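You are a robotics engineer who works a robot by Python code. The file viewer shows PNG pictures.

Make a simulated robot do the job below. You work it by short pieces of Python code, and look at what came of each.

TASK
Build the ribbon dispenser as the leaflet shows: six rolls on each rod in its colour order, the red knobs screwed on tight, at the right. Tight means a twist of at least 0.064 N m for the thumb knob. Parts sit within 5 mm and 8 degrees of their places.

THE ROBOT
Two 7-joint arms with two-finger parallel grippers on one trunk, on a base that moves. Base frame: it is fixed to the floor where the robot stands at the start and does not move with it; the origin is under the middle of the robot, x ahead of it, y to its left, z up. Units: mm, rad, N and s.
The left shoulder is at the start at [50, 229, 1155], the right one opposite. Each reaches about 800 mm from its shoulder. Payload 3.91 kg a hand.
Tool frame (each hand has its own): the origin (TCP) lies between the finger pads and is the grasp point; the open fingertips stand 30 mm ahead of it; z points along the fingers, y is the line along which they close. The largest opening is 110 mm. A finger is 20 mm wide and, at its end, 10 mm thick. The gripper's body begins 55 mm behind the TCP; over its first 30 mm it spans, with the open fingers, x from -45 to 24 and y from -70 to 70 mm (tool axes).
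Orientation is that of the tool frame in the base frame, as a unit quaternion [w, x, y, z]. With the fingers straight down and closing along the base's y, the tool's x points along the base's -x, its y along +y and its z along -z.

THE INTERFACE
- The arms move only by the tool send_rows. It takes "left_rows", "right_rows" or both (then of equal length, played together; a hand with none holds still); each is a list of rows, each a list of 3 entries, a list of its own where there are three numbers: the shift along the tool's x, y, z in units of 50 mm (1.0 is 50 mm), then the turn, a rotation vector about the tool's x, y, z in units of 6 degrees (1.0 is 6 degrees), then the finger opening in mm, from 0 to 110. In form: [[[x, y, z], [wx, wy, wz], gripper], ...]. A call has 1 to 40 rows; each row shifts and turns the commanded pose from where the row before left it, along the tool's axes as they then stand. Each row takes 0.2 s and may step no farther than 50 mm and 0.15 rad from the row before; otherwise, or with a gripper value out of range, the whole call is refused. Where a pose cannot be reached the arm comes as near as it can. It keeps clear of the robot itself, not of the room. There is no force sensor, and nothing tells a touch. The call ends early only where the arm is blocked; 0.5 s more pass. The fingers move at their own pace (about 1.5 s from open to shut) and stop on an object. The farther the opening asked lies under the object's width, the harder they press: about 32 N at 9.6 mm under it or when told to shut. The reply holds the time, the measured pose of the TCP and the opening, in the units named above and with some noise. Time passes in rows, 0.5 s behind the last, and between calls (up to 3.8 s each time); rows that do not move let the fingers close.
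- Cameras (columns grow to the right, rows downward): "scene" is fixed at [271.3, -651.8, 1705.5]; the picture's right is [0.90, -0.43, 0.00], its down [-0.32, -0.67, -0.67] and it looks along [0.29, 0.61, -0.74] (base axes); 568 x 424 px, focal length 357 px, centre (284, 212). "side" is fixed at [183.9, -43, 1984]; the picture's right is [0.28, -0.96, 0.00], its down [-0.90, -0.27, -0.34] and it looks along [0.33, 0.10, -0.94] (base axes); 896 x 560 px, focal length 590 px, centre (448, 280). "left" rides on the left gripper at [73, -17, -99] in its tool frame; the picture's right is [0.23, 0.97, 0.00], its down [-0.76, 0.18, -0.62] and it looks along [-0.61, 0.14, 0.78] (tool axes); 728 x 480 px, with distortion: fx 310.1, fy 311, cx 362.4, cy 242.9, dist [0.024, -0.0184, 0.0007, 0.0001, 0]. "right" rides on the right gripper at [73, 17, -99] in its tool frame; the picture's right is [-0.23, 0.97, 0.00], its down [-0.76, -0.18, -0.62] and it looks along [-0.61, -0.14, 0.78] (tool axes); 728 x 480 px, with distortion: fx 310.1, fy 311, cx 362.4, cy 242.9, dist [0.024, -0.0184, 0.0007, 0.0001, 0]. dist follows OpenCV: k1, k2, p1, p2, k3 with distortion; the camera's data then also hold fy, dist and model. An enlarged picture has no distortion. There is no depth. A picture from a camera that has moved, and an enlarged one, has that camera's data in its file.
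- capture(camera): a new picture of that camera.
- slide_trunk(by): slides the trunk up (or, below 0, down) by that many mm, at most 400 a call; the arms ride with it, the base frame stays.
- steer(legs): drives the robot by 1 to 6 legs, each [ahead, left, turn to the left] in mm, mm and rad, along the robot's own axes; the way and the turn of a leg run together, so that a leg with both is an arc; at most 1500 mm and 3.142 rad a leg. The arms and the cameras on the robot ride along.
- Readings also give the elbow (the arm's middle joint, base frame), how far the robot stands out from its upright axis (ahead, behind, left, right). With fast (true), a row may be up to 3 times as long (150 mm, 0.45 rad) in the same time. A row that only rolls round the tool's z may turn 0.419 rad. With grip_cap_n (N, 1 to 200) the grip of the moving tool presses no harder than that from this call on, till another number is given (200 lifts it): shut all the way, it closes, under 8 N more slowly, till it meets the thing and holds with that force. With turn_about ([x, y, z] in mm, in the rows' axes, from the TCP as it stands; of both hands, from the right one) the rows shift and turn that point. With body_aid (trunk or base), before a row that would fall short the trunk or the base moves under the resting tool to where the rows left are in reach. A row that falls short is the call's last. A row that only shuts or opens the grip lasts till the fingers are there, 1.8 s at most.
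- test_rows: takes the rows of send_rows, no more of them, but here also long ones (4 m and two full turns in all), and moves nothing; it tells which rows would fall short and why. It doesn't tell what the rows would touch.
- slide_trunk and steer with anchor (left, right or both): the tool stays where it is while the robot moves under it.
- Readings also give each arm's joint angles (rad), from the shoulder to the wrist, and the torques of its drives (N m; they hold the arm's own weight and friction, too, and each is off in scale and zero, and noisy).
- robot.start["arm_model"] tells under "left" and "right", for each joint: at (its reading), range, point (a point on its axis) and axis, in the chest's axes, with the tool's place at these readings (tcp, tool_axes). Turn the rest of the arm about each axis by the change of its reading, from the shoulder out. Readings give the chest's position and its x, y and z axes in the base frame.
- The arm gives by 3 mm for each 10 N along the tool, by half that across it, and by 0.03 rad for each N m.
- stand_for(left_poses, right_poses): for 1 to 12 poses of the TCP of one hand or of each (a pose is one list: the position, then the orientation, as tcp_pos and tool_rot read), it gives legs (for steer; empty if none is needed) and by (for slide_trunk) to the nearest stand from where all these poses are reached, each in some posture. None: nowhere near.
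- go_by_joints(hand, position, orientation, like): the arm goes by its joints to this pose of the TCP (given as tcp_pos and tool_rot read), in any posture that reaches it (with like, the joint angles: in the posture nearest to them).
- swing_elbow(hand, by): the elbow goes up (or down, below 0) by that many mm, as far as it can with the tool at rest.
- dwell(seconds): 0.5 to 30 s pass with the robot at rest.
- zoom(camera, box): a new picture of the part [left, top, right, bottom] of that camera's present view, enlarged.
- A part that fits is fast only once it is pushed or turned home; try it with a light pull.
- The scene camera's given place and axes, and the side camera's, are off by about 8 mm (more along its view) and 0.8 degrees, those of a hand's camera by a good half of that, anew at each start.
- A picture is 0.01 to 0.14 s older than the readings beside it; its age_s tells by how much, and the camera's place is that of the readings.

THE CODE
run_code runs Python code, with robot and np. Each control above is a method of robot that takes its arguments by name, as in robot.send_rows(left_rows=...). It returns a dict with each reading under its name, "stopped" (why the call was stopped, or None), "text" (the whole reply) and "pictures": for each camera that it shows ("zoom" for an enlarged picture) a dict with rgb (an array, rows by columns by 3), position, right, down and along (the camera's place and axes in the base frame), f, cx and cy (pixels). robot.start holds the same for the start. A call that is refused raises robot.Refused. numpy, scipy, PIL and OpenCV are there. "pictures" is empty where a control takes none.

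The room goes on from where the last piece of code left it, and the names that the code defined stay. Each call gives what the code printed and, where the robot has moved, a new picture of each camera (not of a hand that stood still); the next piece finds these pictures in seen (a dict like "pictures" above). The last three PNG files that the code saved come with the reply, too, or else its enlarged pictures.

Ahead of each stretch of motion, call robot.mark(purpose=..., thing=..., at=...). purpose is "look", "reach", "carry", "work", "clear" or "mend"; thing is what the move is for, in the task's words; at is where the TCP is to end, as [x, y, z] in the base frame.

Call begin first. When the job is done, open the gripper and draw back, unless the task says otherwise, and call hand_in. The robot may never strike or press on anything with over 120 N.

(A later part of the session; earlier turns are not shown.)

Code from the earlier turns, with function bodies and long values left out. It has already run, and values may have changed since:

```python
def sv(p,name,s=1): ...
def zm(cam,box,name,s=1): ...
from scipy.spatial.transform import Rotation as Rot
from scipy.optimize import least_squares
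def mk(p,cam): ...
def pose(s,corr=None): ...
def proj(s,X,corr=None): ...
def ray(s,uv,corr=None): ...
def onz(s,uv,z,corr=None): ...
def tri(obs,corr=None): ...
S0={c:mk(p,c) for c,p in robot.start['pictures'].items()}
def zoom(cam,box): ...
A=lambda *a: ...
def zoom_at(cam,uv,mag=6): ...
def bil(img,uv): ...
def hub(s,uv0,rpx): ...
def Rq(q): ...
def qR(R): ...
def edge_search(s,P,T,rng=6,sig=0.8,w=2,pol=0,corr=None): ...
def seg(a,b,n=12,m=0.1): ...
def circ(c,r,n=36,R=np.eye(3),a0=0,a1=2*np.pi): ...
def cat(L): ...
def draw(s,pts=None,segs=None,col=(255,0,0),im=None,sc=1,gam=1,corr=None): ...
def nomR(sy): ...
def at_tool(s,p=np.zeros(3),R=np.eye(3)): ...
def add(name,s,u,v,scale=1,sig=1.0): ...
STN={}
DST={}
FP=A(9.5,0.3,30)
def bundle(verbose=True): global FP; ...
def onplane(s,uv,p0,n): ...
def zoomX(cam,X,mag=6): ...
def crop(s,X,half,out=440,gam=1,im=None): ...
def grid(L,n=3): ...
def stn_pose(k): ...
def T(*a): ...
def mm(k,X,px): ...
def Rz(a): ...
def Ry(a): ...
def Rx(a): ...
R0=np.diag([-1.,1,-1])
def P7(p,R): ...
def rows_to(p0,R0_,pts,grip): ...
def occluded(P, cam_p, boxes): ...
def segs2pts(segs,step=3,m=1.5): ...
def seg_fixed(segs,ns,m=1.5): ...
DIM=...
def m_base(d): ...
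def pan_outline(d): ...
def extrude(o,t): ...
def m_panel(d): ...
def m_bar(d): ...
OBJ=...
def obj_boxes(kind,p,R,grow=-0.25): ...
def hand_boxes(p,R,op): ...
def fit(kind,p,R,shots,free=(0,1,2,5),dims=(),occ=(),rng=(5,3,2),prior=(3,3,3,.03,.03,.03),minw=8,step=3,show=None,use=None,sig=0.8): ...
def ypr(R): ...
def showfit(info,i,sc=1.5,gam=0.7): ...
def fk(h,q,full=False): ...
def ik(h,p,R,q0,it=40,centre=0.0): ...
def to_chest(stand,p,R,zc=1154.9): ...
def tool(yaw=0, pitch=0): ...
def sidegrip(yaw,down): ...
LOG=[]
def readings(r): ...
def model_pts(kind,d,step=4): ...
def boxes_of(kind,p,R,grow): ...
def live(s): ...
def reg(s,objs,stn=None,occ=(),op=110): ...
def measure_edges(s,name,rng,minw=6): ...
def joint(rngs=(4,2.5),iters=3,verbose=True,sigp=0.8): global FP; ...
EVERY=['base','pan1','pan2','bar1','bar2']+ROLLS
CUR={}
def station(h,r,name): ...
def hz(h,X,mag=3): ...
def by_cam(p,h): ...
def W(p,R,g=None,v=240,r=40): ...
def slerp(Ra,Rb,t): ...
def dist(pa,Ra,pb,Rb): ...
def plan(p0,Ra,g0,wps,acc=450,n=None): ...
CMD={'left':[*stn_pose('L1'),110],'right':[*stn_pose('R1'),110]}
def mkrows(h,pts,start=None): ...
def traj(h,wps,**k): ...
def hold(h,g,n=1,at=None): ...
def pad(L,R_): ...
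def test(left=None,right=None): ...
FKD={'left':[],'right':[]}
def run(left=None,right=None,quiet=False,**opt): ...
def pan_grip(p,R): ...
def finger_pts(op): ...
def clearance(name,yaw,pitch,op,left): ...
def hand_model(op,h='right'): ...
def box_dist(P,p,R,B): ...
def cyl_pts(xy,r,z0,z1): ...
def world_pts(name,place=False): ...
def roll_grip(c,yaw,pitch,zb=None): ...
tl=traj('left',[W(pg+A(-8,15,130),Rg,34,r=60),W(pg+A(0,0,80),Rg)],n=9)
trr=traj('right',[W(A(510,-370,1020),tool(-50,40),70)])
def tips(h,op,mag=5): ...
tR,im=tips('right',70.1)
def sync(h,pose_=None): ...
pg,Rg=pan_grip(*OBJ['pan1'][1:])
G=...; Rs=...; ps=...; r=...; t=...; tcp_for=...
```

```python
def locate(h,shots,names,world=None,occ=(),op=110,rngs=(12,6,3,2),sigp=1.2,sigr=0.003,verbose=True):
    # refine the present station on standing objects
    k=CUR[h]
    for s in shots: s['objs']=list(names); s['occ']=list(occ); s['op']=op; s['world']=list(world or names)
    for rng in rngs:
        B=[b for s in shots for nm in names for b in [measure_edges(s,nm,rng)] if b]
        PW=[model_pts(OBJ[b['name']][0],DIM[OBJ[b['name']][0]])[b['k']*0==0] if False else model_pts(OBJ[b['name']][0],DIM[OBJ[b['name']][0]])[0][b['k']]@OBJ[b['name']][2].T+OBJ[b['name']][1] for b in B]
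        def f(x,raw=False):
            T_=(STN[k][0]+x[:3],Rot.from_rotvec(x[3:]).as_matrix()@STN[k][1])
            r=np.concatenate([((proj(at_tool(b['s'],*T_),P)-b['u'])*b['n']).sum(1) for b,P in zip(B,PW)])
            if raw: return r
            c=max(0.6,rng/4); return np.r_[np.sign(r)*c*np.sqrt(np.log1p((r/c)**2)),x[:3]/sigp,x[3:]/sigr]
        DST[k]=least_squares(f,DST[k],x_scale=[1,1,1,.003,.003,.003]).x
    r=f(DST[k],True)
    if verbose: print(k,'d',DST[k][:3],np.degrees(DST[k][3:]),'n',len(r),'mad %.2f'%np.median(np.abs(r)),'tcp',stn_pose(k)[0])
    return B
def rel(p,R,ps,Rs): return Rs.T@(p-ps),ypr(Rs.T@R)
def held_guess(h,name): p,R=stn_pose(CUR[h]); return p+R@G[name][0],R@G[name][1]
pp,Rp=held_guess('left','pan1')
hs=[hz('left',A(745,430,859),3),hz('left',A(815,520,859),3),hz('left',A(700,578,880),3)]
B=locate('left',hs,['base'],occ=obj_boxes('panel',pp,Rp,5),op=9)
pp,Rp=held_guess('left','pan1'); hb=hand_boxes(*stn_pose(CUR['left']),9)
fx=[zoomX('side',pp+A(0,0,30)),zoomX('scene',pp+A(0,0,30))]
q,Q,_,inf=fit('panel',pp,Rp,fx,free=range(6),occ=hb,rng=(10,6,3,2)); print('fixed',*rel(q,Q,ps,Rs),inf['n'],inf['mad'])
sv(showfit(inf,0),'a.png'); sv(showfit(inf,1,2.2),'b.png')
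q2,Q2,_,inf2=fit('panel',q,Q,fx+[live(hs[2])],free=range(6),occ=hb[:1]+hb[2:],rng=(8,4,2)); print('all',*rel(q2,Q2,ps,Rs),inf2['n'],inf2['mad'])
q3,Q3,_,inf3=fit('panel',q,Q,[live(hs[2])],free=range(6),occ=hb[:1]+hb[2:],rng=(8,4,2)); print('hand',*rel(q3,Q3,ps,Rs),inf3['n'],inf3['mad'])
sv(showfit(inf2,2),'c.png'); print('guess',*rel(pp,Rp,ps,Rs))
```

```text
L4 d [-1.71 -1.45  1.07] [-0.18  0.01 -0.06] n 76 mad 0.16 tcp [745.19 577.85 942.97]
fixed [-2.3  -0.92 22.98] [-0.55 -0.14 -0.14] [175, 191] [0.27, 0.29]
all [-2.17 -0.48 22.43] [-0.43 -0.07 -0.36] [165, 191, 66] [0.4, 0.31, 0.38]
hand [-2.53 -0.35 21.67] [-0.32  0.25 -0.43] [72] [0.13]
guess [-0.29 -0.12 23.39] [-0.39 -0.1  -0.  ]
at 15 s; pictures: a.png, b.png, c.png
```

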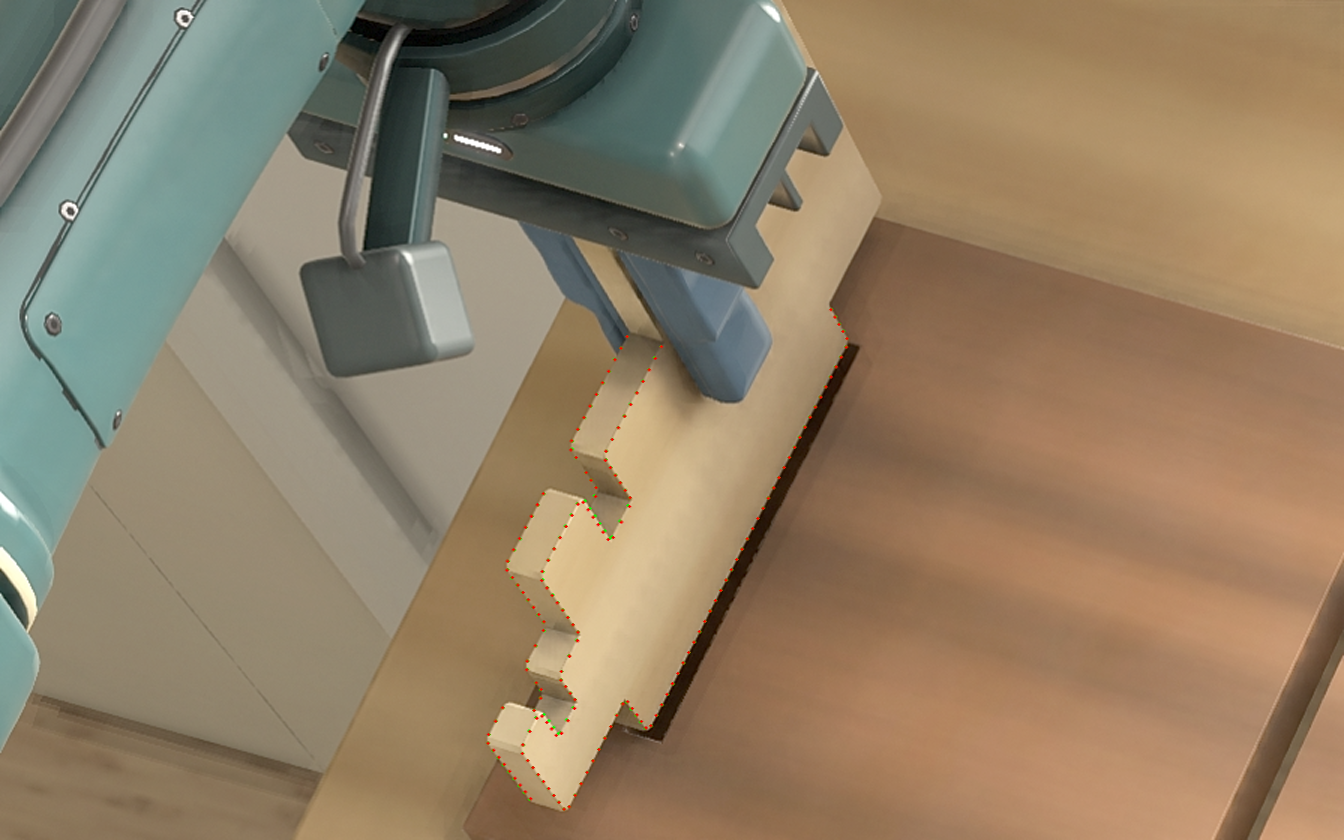

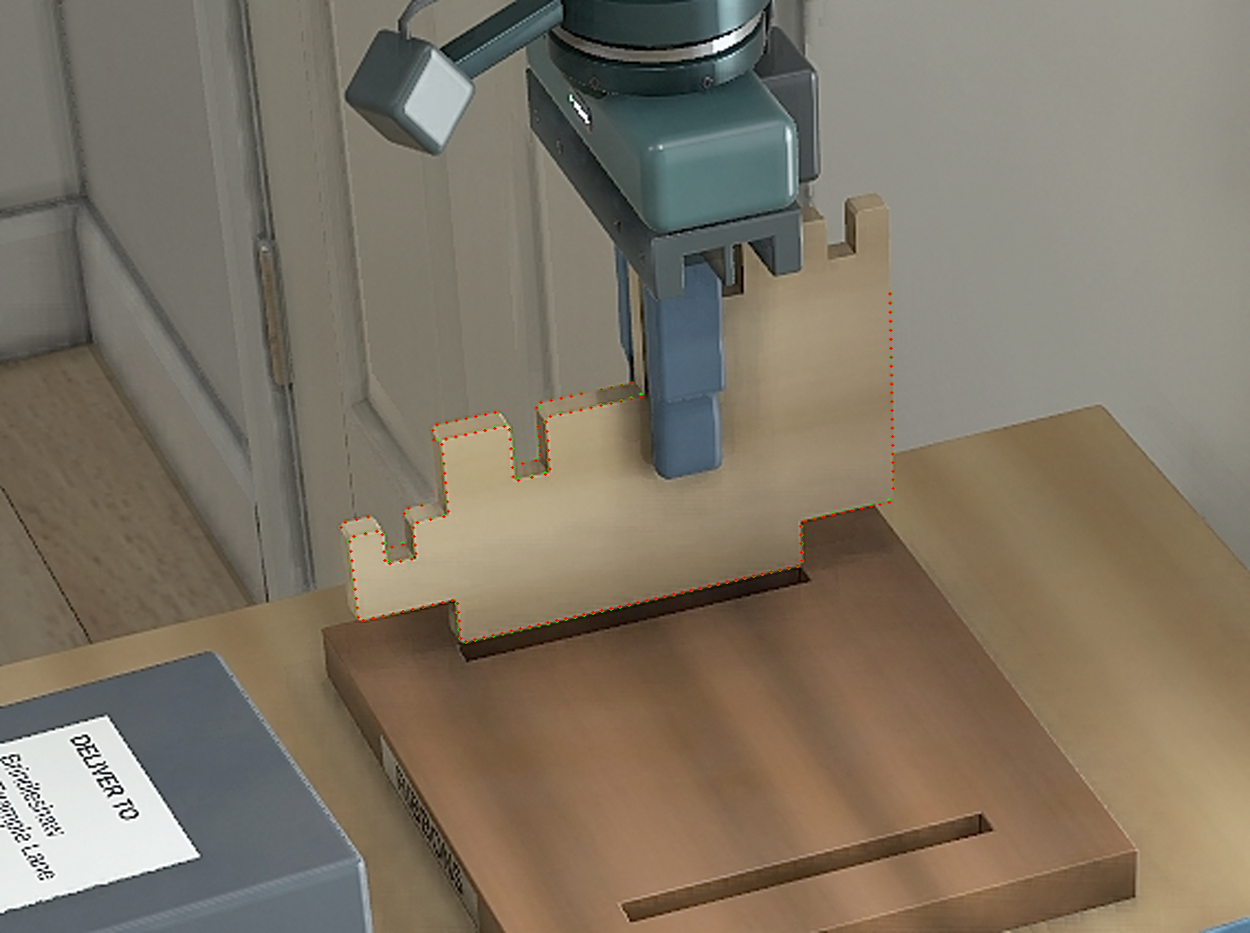

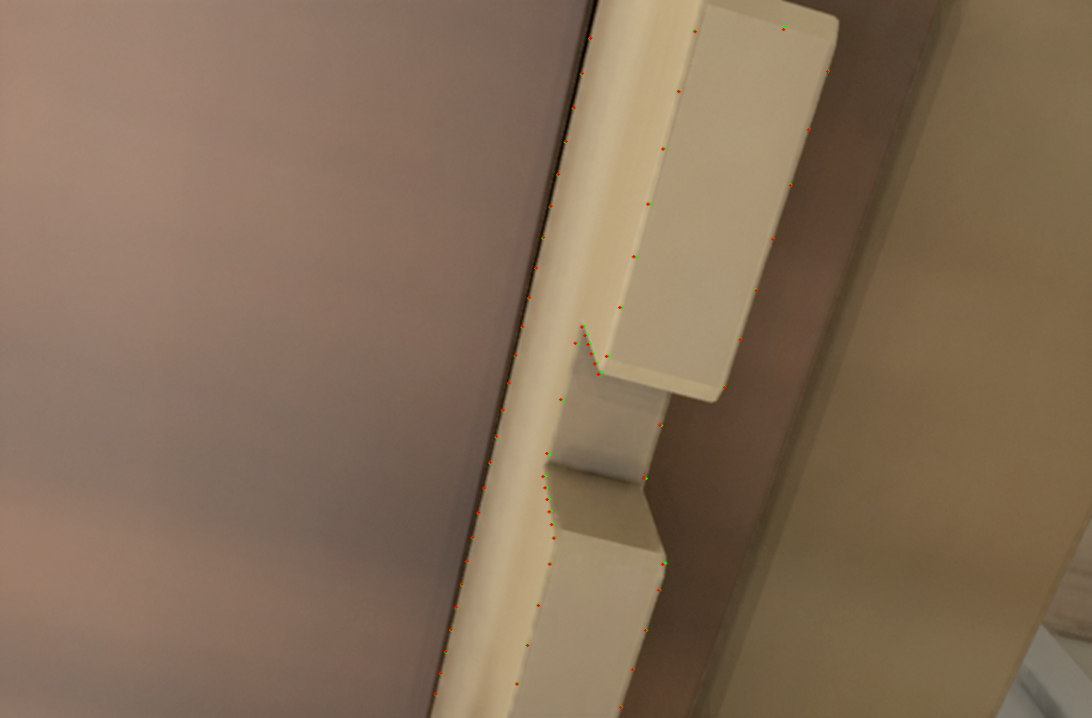

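```python
q,Q,d,inf=fit('panel',q,Q,fx,free=range(6),dims=['td','tab'],occ=hb,rng=(3,2)); print('fixed',*rel(q,Q,ps,Rs),d['td'],d['tab'],inf['mad']); DIM['panel']=d
hs.append(hz('left',A(715,574,859),5))
B=locate('left',hs,['base'],occ=obj_boxes('panel',q2,Q2,0.2),op=9,rngs=(4,2,2)); print([(b['k'].sum()) for b in B])
hb=hand_boxes(*stn_pose(CUR['left']),9)
q3,Q3,_,inf3=fit('panel',q2,Q2,[live(hs[2]),live(hs[3])],free=range(6),occ=hb[:1]+hb[2:],rng=(4,2)); print('hand',*rel(q3,Q3,ps,Rs),inf3['n'],inf3['mad'])
q2,Q2,_,inf2=fit('panel',q2,Q2,fx+[live(hs[2]),live(hs[3])],free=range(6),occ=hb[:1]+hb[2:],rng=(4,2)); print('all',*rel(q2,Q2,ps,Rs),inf2['n'],inf2['mad'])
im=showfit(inf2,3); L=live(hs[3]); P=model_pts('base',DIM['base'])[0]@OBJ['base'][2].T+OBJ['base'][1]; sv(draw(L,pts=P,col=(0,200,255),im=im,sc=1.5),'a.png')
```

```text
fixed [-2.27 -0.77 23.15] [-0.49 -0.21  0.1 ] 16.043887200884722 115.0156625036941 [0.19, 0.16]
L4 d [-1.91 -1.22  1.39] [-0.18  0.03 -0.08] n 109 mad 0.16 tcp [744.99 578.08 943.29]
[np.int64(42), np.int64(29), np.int64(24), np.int64(14)]
hand [-1.58 -0.16 22.65] [-0.36 -0.03 -0.34] [53, 30] [0.09, 0.06]
all [-1.82 -0.16 22.43] [-0.4  -0.13 -0.34] [176, 189, 53, 31] [0.47, 0.35, 0.23, 0.13]
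at 15 s; pictures: a.png
```

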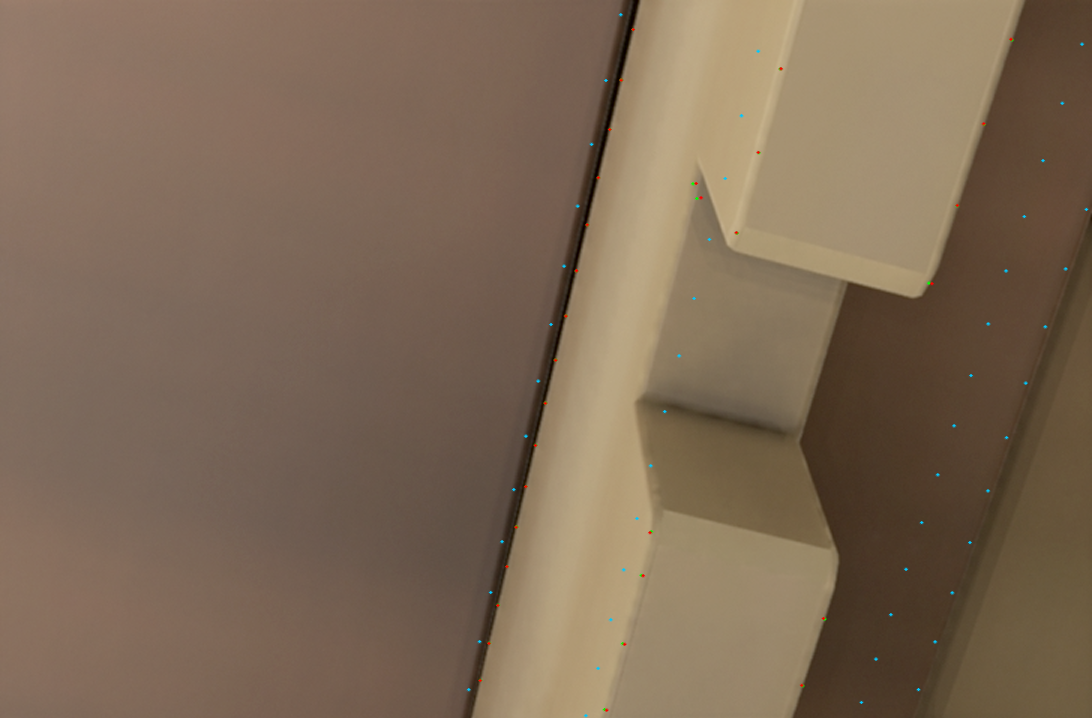

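```python
def setheld(h,name,q,Q):
    p,R=stn_pose(CUR[h]); G[name]=(R.T@(q-p),R.T@Q); sync(h)
setheld('left','pan1',ps+Rs@A(-2.0,-0.45,22.8),Rs@Rot.from_euler('ZYX',[-0.43,-0.12,-0.2],degrees=True).as_matrix()); print(G['pan1'][0],ypr(G['pan1'][1]@R0))
pt,Rt=tcp_for('pan1',ps,Rs)
r=run(traj('left',[W(pt+A(0,0,17.8),Rt,v=30)],n=2))
def look_panel(name,ps,Rs,side,show=True,others=()):
    pp,Rp=held_guess('left',name)
    hs=[hz('left',ps+A(15,-147*side,0),3),hz('left',A(815,505,859),3),hz('left',pp+A(-30,0,0),3),hz('left',ps+A(-15,-4,0),5)]
    oc=[b for o in others for b in obj_boxes(*OBJ[o],0.5)]
    locate('left',hs,['base']+list(others),occ=obj_boxes('panel',pp,Rp,4),op=9)
    pp,Rp=held_guess('left',name); hb=hand_boxes(*stn_pose(CUR['left']),9); bb=obj_boxes(*OBJ['base'],-0.3)
    fx=[zoomX('side',pp+A(0,0,30)),zoomX('scene',pp+A(0,0,30))]
    q,Q,_,inf=fit('panel',pp,Rp,fx,free=range(6),occ=hb+bb,rng=(10,6,3,2)); print('fixed',*rel(q,Q,ps,Rs),inf['n'],inf['mad'])
    locate('left',hs,['base']+list(others),occ=obj_boxes('panel',q,Q,0.5),op=9,rngs=(4,2))
    pp,Rp=held_guess('left',name); hb=hand_boxes(*stn_pose(CUR['left']),9)
    q3,Q3,_,inf3=fit('panel',pp,Rp,[live(hs[2]),live(hs[3])],free=range(6),occ=hb[:1]+hb[2:]+bb,rng=(20,10,4,2)); print('hand',*rel(q3,Q3,ps,Rs),inf3['n'],inf3['mad']); print('guess',*rel(pp,Rp,ps,Rs))
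    if show: sv(showfit(inf,0),'a.png'); sv(showfit(inf,1,2.2),'b.png'); sv(showfit(inf3,1),'c.png')
    return (q,Q),(q3,Q3)
e1,e2=look_panel('pan1',ps,Rs,1)
```

```text
sync left [-0.6   0.02  1.74] [-0.01 -0.09 -0.41]
[18.5  -0.52 60.91] [ 0.02 -0.03  0.14]
L5 t 15.2 pos [749.6 578.2 935.7] err [ 2.47 -0.19 -2.55] rot err [-0.03 -0.14  0.11] open 8.7 q [1.532, 1.033, -1.621, 0.874, 1.607, -1.492, -0.035] tau [12.55, 0.23, 5.06, -0.43, 0.01, 0.09, 0.03] chest z 1155.9
L5 d [-0.34 -1.76  0.45] [-0.38  0.09 -0.13] n 95 mad 0.33 tcp [749.26 576.44 936.15]
fixed [ 0.1  -1.6  18.28] [ 0.03 -0.28  0.15] [190, 211] [0.22, 0.2]
L5 d [-0.35 -1.77  0.45] [-0.37  0.08 -0.13] n 101 mad 0.36 tcp [749.25 576.43 936.15]
hand [ 2.19 -1.66 15.6 ] [-0.06 -0.47 -0.13] [42, 23] [0.25, 0.21]
guess [ 2.26 -2.3  15.68] [-0.02 -0.07 -0.4 ]
at 15 s; pictures: scene, left, side, a.png, b.png, c.png
```

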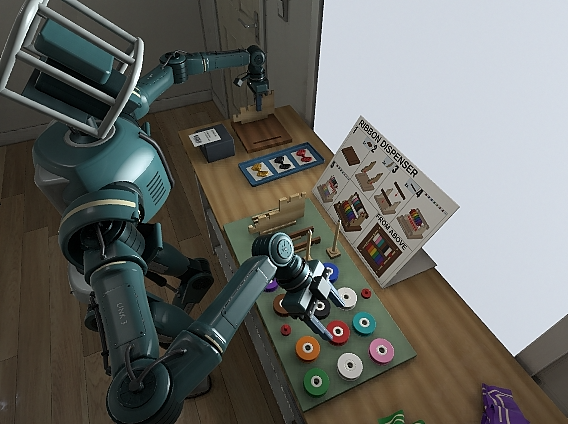

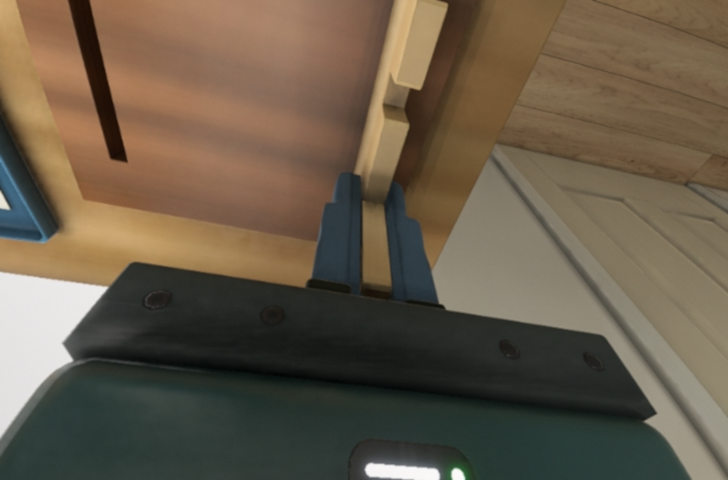

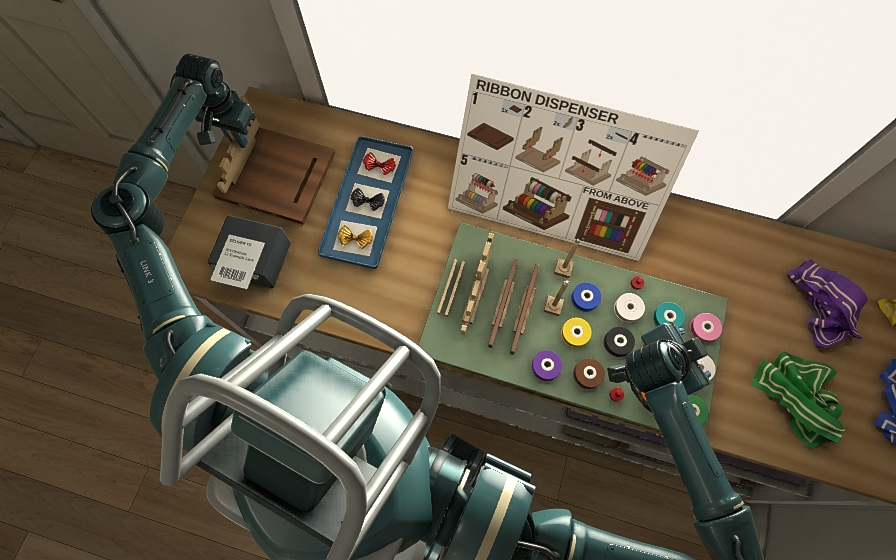

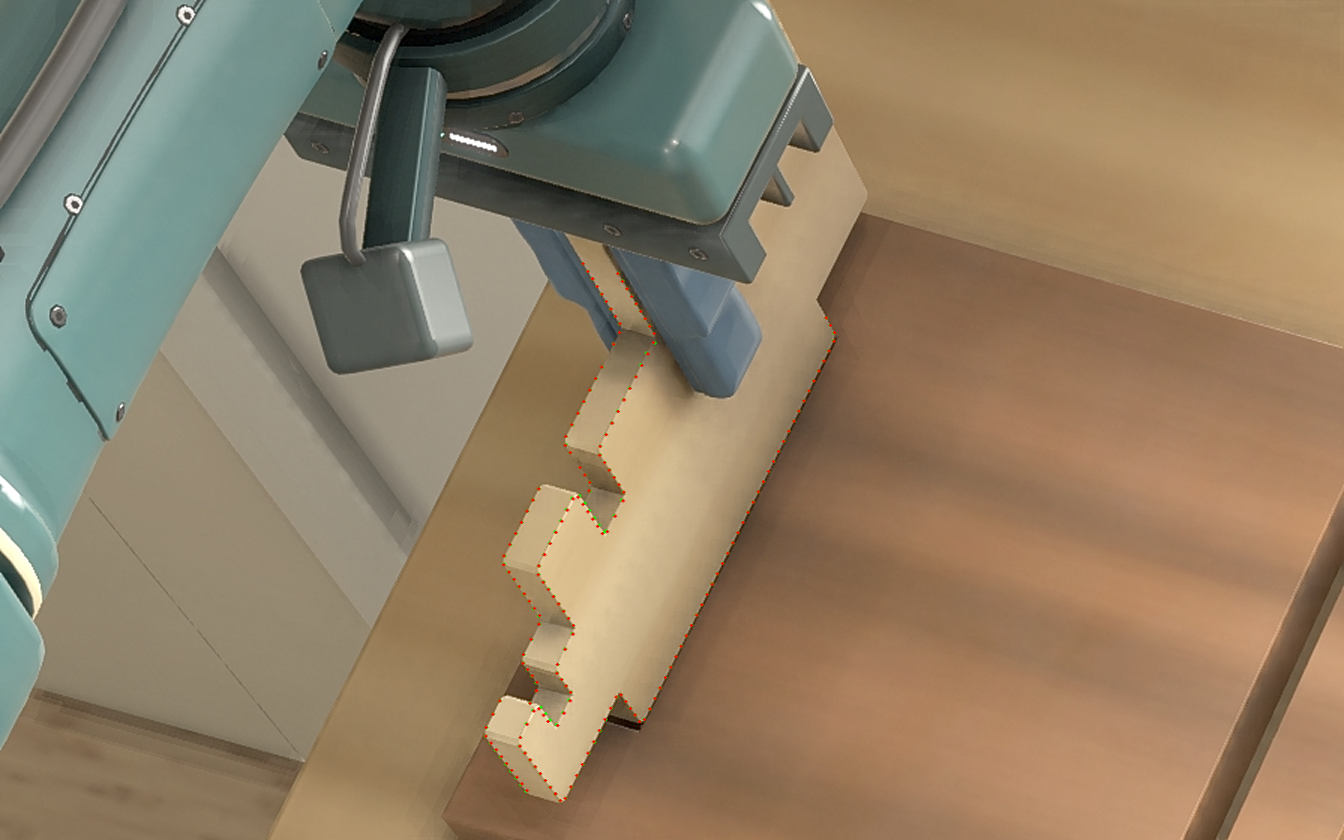

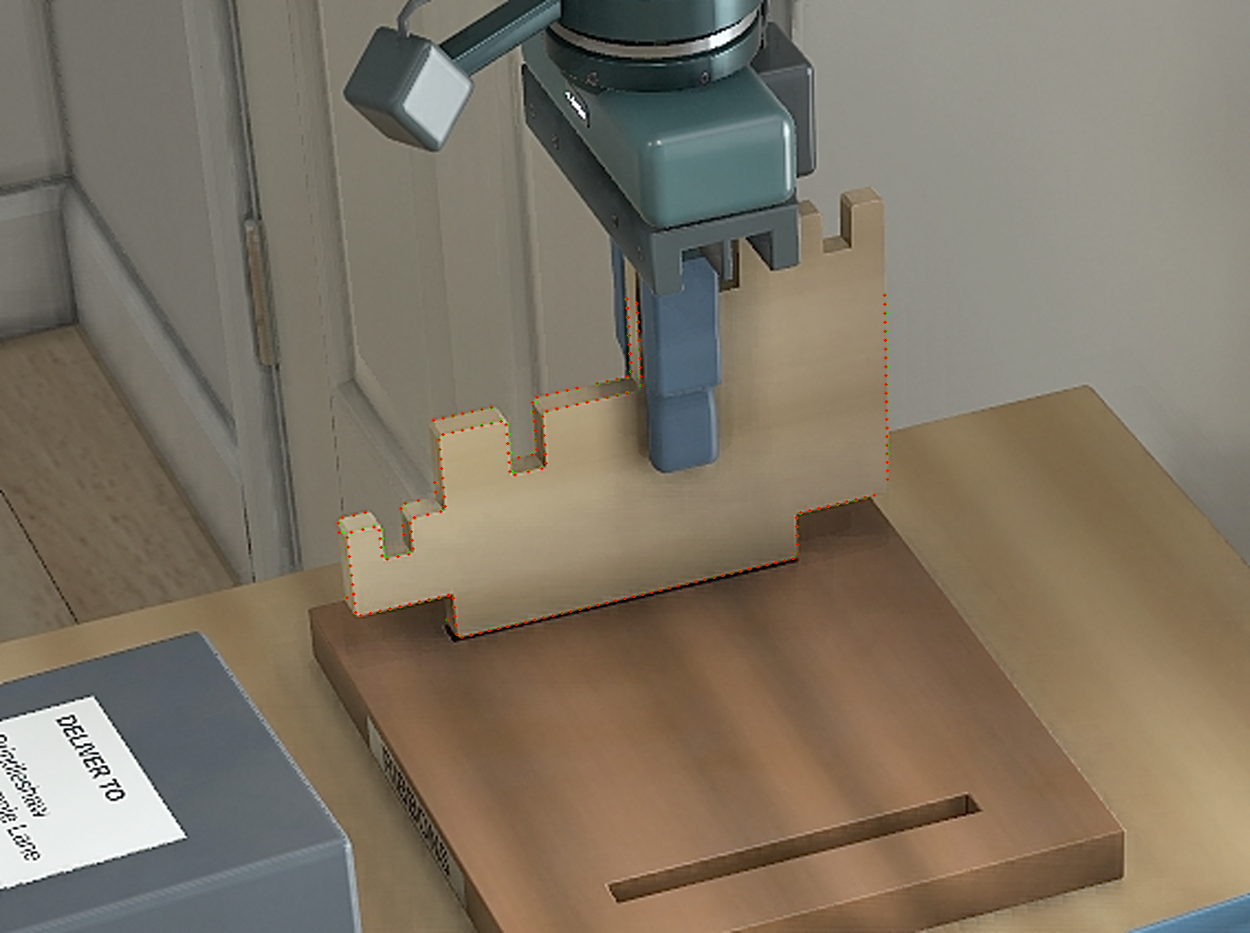

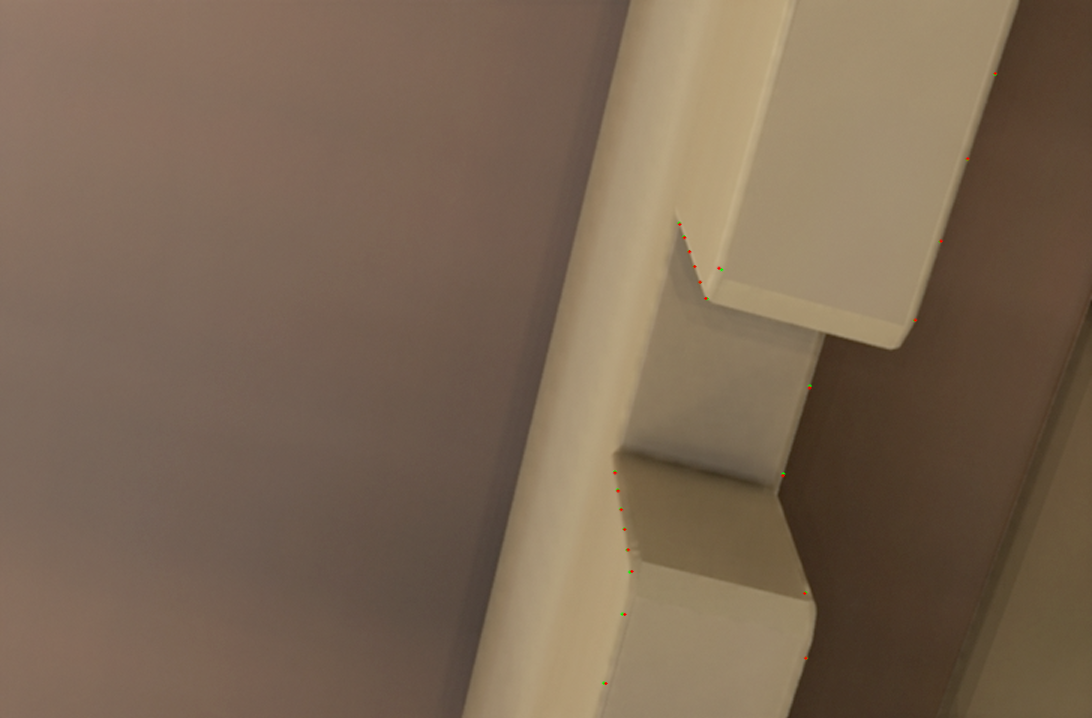

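```python
chs=[l for l in LOG if 'chest position' in l]
print(np.array([l['chest position'] for l in chs]), [l['chest axes'][0][1] for l in chs])
CH=np.mean([l['chest position'] for l in chs],0); CHR=Rz(-np.degrees(np.mean([np.arcsin(-l['chest axes'][0][1]) for l in chs])))
def fkw(h,q): p,R=fk(h,q); return CH+CHR@p,CHR@R
for h in('left','right'):
  for k,q,c,cmd in FKD[h]:
    p,R=fkw(h,q); print(k,p,ypr(R@R0),'fk-cmd',p-cmd[0],'fk-read',p-STN[k][0],'fk-fit',p-stn_pose(k)[0])
pp,Rp=e1; pg_,Rg_=pp-Rp@G['pan1'][1].T@G['pan1'][0],Rp@G['pan1'][1].T
DST[CUR['left']]=np.r_[pg_-STN[CUR['left']][0],Rot.from_matrix(Rg_@STN[CUR['left']][1].T).as_rotvec()]
hs=[hz('left',ps+A(15,-147,0),3),hz('left',A(815,505,859),3),hz('left',pp+A(-30,0,0),3),hz('left',ps+A(-15,-4,0),5)]
B=locate('left',hs,['base'],occ=obj_boxes('panel',pp,Rp,1.5),op=9,rngs=(8,4,2),sigp=3); print(*rel(*held_guess('left','pan1'),ps,Rs))
```

```text
[[ 151.1  110.9 1153.9]
 [ 151.6  110.9 1153.5]
 [ 152.1  112.  1155.9]
 [ 152.1  112.  1155.9]
 [ 152.2  112.1 1155.9]] [-0.1527, -0.1527, -0.1527, -0.1527, -0.1527]
L2 [ 584.83   57.58 1015.97] [-1.56  0.17 -0.16] fk-cmd [-1.72  1.73  0.61] fk-read [-1.57 -0.92  0.87] fk-fit [-0.62  0.34  0.15]
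L3 [588.94  56.92 933.83] [-1.51  0.1  -0.02] fk-cmd [ 2.43  1.01 -2.17] fk-read [-0.86  0.02 -1.77] fk-fit [-0.86  0.02 -1.77]
L4 [745.29 579.16 940.93] [-2.15 -0.14  0.06] fk-cmd [-0.3   1.1  -0.62] fk-read [-1.61 -0.14 -0.97] fk-fit [ 0.29  1.08 -2.36]
L5 [748.34 578.75 935.03] [-1.63 -0.12  0.13] fk-cmd [ 1.21  0.36 -3.22] fk-read [-1.26  0.55 -0.67] fk-fit [-0.91  2.32 -1.12]
R2 [ 509.87 -372.03 1021.92] [-49.88 -39.99   0.11] fk-cmd [-0.13 -2.03  1.92] fk-read [-0.63  1.57  0.72] fk-fit [-0.14  0.13 -0.01]
L5 d [-2.4  -0.9   2.68] [-0.13 -0.04  0.06] n 73 mad 0.17 tcp [747.2  577.3  938.38]
[ 0.31 -1.29 17.87] [ 0.16 -0.18 -0.15]
at 15 s; pictures: 180_zoom.png, 181_zoom.png, 182_zoom.png
```

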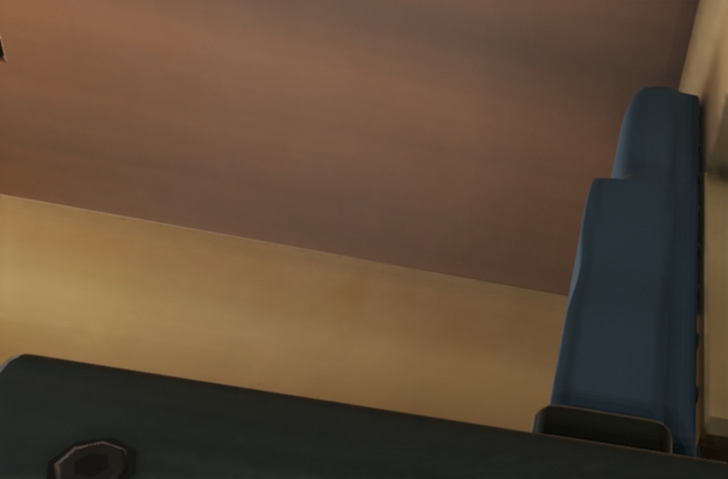

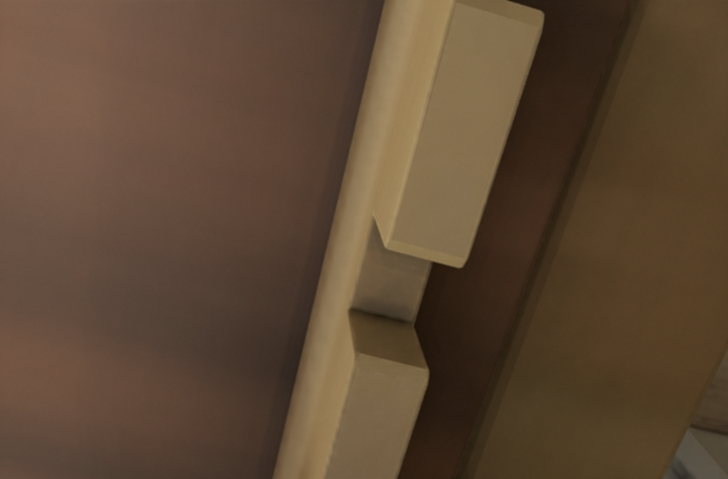

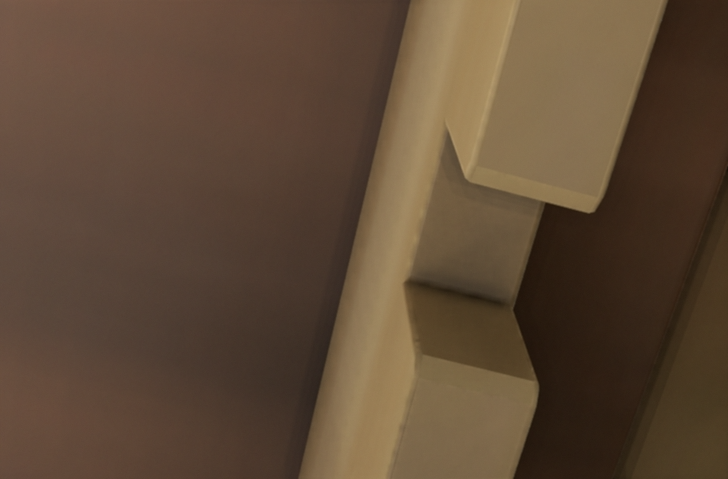

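```python
setheld('left','pan1',ps+Rs@A(0.2,-1.45,18.1),Rs@Rot.from_euler('ZYX',[0.08,-0.22,0],degrees=True).as_matrix())
pt,Rt=tcp_for('pan1',ps,Rs)
r=run([(pt+A(0,0,17.6),Rt,0),(pt+A(0,0,16.6),Rt,0),(pt+A(0,0,15),Rt,0),(pt+A(0,0,13),Rt,0)])
def fixed_fit(kind,pp,Rp,X=None,occ=(),rng=(10,6,3,2),free=range(6),**k):
    fx=[zoomX('side',pp if X is None else X),zoomX('scene',pp if X is None else X)]
    return fit(kind,pp,Rp,fx,free=free,occ=occ,rng=rng,**k)
hb=hand_boxes(*CMD['left'][:2],9); bb=obj_boxes(*OBJ['base'],-0.3)
pp,Rp=CMD['left'][0]+CMD['left'][1]@G['pan1'][0],CMD['left'][1]@G['pan1'][1]
q,Q,_,inf=fixed_fit('panel',pp,Rp,pp+A(0,0,30),hb+bb); print('panel',*rel(q,Q,ps,Rs),inf['n'],inf['mad']); sv(showfit(inf,0),'a.png')
def base_check(extra=(),update=False):
    oc=list(extra)
    sh=[zoomX(c,X) for c in('side','scene') for X in (OBJ['base'][1]+A(0,-60,0),OBJ['base'][1]+A(0,60,0))]
    q,Q,_,inf=fit(*OBJ['base'],sh,free=(0,1,5),occ=oc,rng=(8,4,2),minw=5); print('base moved',*rel(q,Q,*OBJ['base'][1:]),inf['n'],inf['mad'])
    if update: OBJ['base']=('base',q,Q)
    return q,Q
_=base_check(hb+obj_boxes('panel',q,Q,1))
```

```text
sync left [ 0.08 -1.09  0.13] [-0.15 -0.18  0.16]
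L6 t 16.2 pos [749.3 579.4 935.2] err [2.02 0.68 1.99] rot err [ 0.23 -0.07  0.14] open 8.7 q [1.529, 1.023, -1.621, 0.855, 1.607, -1.494, -0.045] tau [8.44, -0.28, 3.4, -0.18, 0.32, -0.02, 0.01] chest z 1156.1
panel [ 1.35 -1.3  16.8 ] [ 0.02 -0.12  0.24] [178, 205] [0.21, 0.19]
base moved [-0.01  0.05  0.  ] [0.01 0.   0.  ] [373, 276, 410, 408] [0.25, 0.23, 0.22, 0.19]
at 16 s; pictures: scene, side, a.png
```

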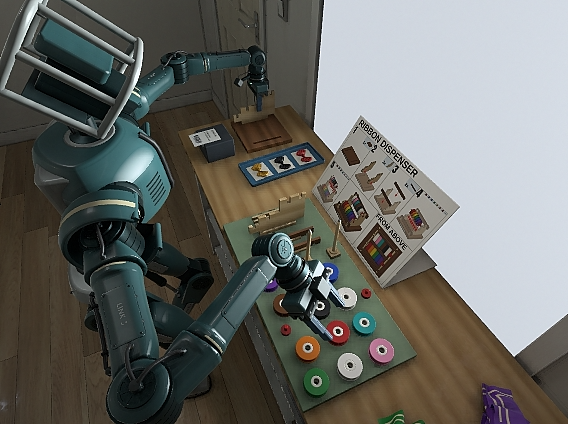

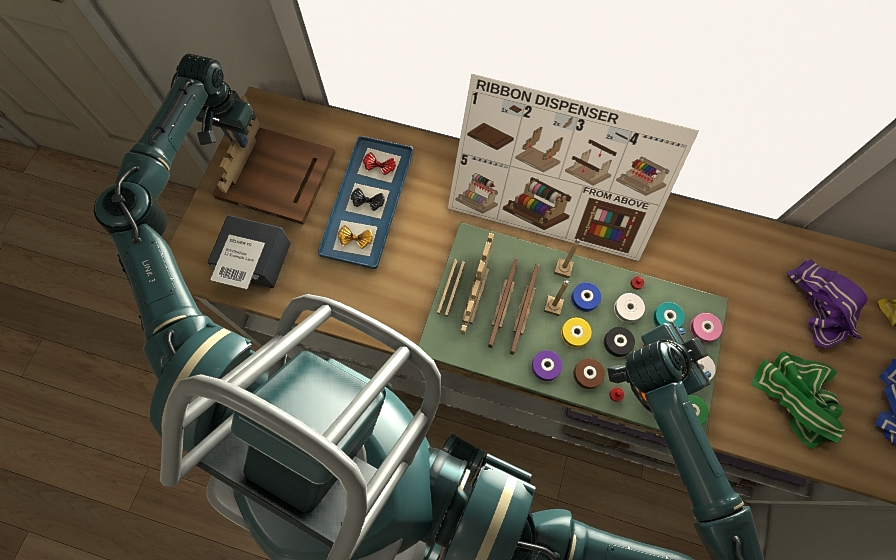

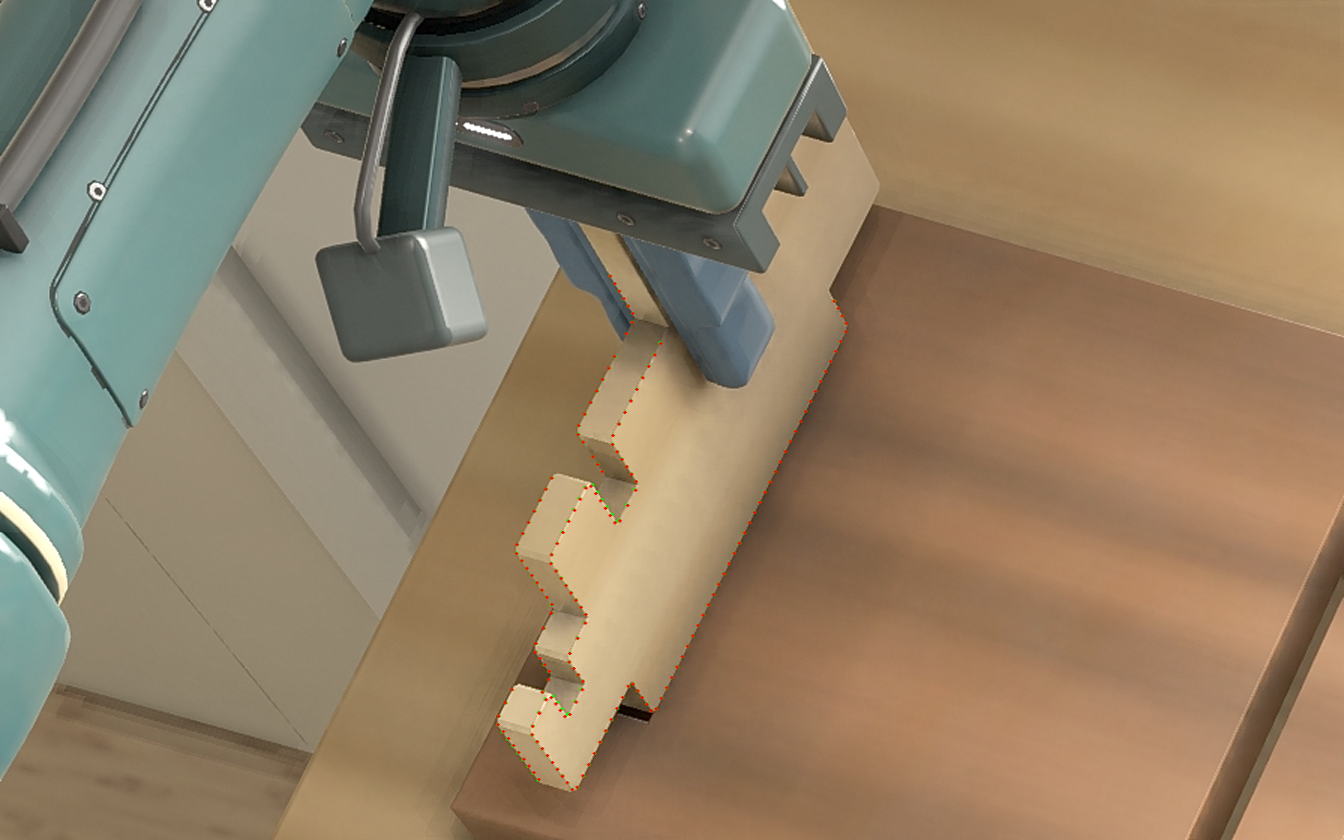

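```python
def fkl(l,h): 
    p,R=fk(h,l[h+'_joint angles']); Q=np.array(l['chest axes']); u,_,vt=np.linalg.svd(Q); Q=u@vt; return A(*l['chest position'])+Q@p,Q@R
for l in LOG:
    p,R=fkl(l,'left'); print(l['t'],p,ypr(R@R0),l['left_tcp_pos'],ypr(Rq(l['left_tool_rot'])@R0),l['chest position'],l['chest axes'],l['robot x, y, heading'],l['left_elbow'],l['right_tcp_pos'],l['right_joint angles'])
print(LOG[-1]['text'])
s=hz('left',ps+A(-15,-4,0),5); sv(s,'a.png')
print(robot.capture(camera='left')['pictures']['left']['position'],s['position'])
```

```text
6.2 [ 437.33  316.36 1129.9 ] [ 8.76 -0.06 -0.02] [487.5, 220.7, 1132.2] [-8.83  0.    0.  ] [151.1, 110.9, 1153.9] [[0.9883, -0.1527, 0.0], [0.1527, 0.9883, 0.0], [0.0, 0.0, 1.0]] [148.7, 111.9, -0.15] [483.8, 510.4, 1229.4] [444.7, -86.1, 1182.4] [1.96, 0.733, -1.23, 2.037, -1.009, 1.943, -1.677]
8.6 [ 580.71  190.12 1014.46] [16.01  0.17 -0.15] [586.4, 58.5, 1015.1] [-1.6   0.11 -0.  ] [151.6, 110.9, 1153.5] [[0.9883, -0.1527, 0.0], [0.1527, 0.9883, -0.0001], [0.0, 0.0001, 1.0]] [148.7, 111.9, -0.15] [542.7, 357.5, 1194.7] [510.5, -373.6, 1021.2] [1.78, 1.459, -1.745, 2.218, -2.227, 1.517, -1.653]
10.7 [585.33 191.82 934.71] [16.05  0.1  -0.02] [589.8, 56.9, 935.6] [-1.6   0.11 -0.  ] [152.1, 112.0, 1155.9] [[0.9883, -0.1527, 0.0], [0.1527, 0.9883, 0.0], [0.0, 0.0, 1.0]] [148.7, 111.9, -0.15] [546.5, 350.8, 1156.4] [510.5, -373.6, 1021.2] [1.777, 1.461, -1.749, 2.218, -2.232, 1.511, -1.651]
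14.5 [576.77 736.89 941.81] [15.42 -0.14  0.06] [746.9, 579.3, 941.9] [-2.18 -0.11  0.12] [152.1, 112.0, 1155.9] [[0.9883, -0.1527, 0.0], [0.1527, 0.9883, 0.0], [0.0, 0.0, 1.0]] [148.7, 111.9, -0.15] [446.6, 557.3, 1149.3] [510.4, -373.6, 1021.2] [1.777, 1.461, -1.749, 2.218, -2.232, 1.511, -1.651]
15.2 [579.92 737.54 936.01] [15.93 -0.12  0.13] [749.6, 578.2, 935.7] [-1.72 -0.11  0.12] [152.2, 112.1, 1155.9] [[0.9883, -0.1527, -0.0001], [0.1527, 0.9883, -0.0001], [0.0001, 0.0001, 1.0]] [148.7, 111.9, -0.15] [448.8, 558.3, 1149.7] [510.5, -373.5, 1021.2] [1.777, 1.459, -1.749, 2.218, -2.232, 1.511, -1.651]
16.2 [580.12 738.05 934.23] [15.87  0.17  0.18] [749.3, 579.4, 935.2] [-1.6   0.    0.23] [151.7, 111.6, 1156.1] [[0.9883, -0.1527, 0.0005], [0.1527, 0.9883, 0.0006], [-0.0006, -0.0005, 1.0]] [148.8, 111.9, -0.15] [451.4, 553.6, 1149.9] [510.1, -373.9, 1021.2] [1.777, 1.461, -1.749, 2.218, -2.232, 1.51, -1.651]
t: 16.2
left_tcp_pos: [749.3, 579.4, 935.2]
left_tool_rot: [0.0, 0.014, 1.0, 0.002]
left_opening: 8.7
left_joint angles: [1.529, 1.023, -1.621, 0.855, 1.607, -1.494, -0.045]
left_joint torques: [8.44, -0.28, 3.4, -0.18, 0.32, -0.02, 0.01]
left_elbow: [451.4, 553.6, 1149.9]
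right_tcp_pos: [510.1, -373.9, 1021.2]
right_tool_rot: [0.311, 0.395, 0.852, -0.143]
right_opening: 70.1
right_joint angles: [1.777, 1.461, -1.749, 2.218, -2.232, 1.51, -1.651]
right_joint torques: [6.53, -1.84, 5.16, -0.15, -0.69, -0.11, -0.01]
right_elbow: [174.3, -431.6, 1163.7]
left joints allow a turn about the tool's z of: [2.967, -2.967]
trunk travel left (down, up): [-375.0, 128.0]
robot x, y, heading: [148.8, 111.9, -0.15]
stands out: [566.0, 295.0, 612.0, 599.0]
chest position: [151.7, 111.6, 1156.1]
chest axes: [[0.9883, -0.1527, 0.0005], [0.1527, 0.9883, 0.0006], [-0.0006, -0.0005, 1.0]]
[ 674.7  562.6 1033.9] [ 674.7  562.6 1033.9]
at 16 s; pictures: a.png
```

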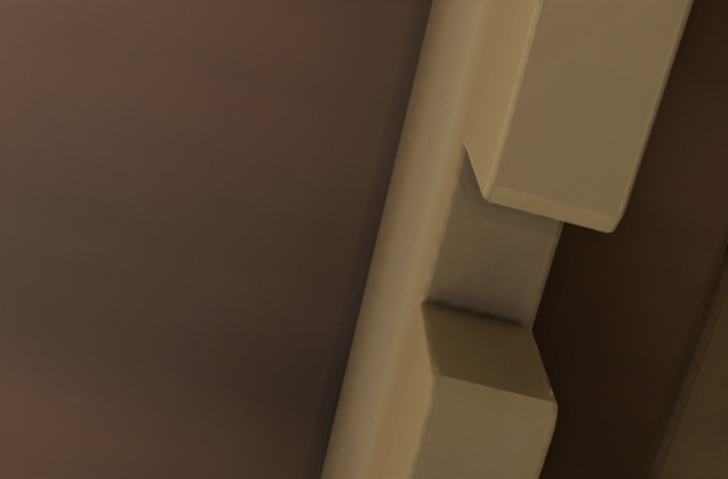

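```python
def fkl(l,h): 
    p,R=fk(h,l[h+'_joint angles']); Q=np.array(l['chest axes']).T; u,_,vt=np.linalg.svd(Q); Q=u@vt; return A(*l['chest position'])+Q@p,Q@R
c0=CMD['left'][0].copy(); dv=Rs@A(-2.1,1.3,0)
r=run([(c0+dv*f+A(0,0,0.6),Rt,0) for f in(.25,.5,.75,1)])
def pan_now(name,dz=0,others=()):
    hb=hand_boxes(*CMD['left'][:2],9); bb=obj_boxes(*OBJ['base'],-0.3)+[b for o in others for b in obj_boxes(*OBJ[o],0.5)]
    pp,Rp=CMD['left'][0]+CMD['left'][1]@G[name][0]+A(0,0,dz),CMD['left'][1]@G[name][1]
    q,Q,_,inf=fixed_fit('panel',pp,Rp,pp+A(0,0,30),hb+bb,rng=(12,6,3,2)); print('panel',*rel(q,Q,ps,Rs),inf['n'],inf['mad']); sv(showfit(inf,0),'a.png')
    base_check(hb+obj_boxes('panel',q,Q,1)+bb[1:]); return q,Q
q,Q=pan_now('pan1',1.5)
```

```text
L7 t 17.1 pos [748.4 580.9 930.6] err [ 3.17  0.81 -3.21] rot err [ 0.12 -0.18  0.14] open 8.7 q [1.52, 1.037, -1.62, 0.873, 1.609, -1.482, -0.038] tau [12.44, 0.67, 5.06, -0.14, 0.11, -0.02, 0.0] chest z 1155.9
panel [-0.47 -0.09 12.22] [-0.01 -0.23  0.11] [152, 158] [0.23, 0.23]
base moved [-0.01  0.02  0.  ] [0.02 0.   0.  ] [372, 279, 402, 403] [0.26, 0.26, 0.23, 0.19]
at 17 s; pictures: scene, left, side, a.png
```

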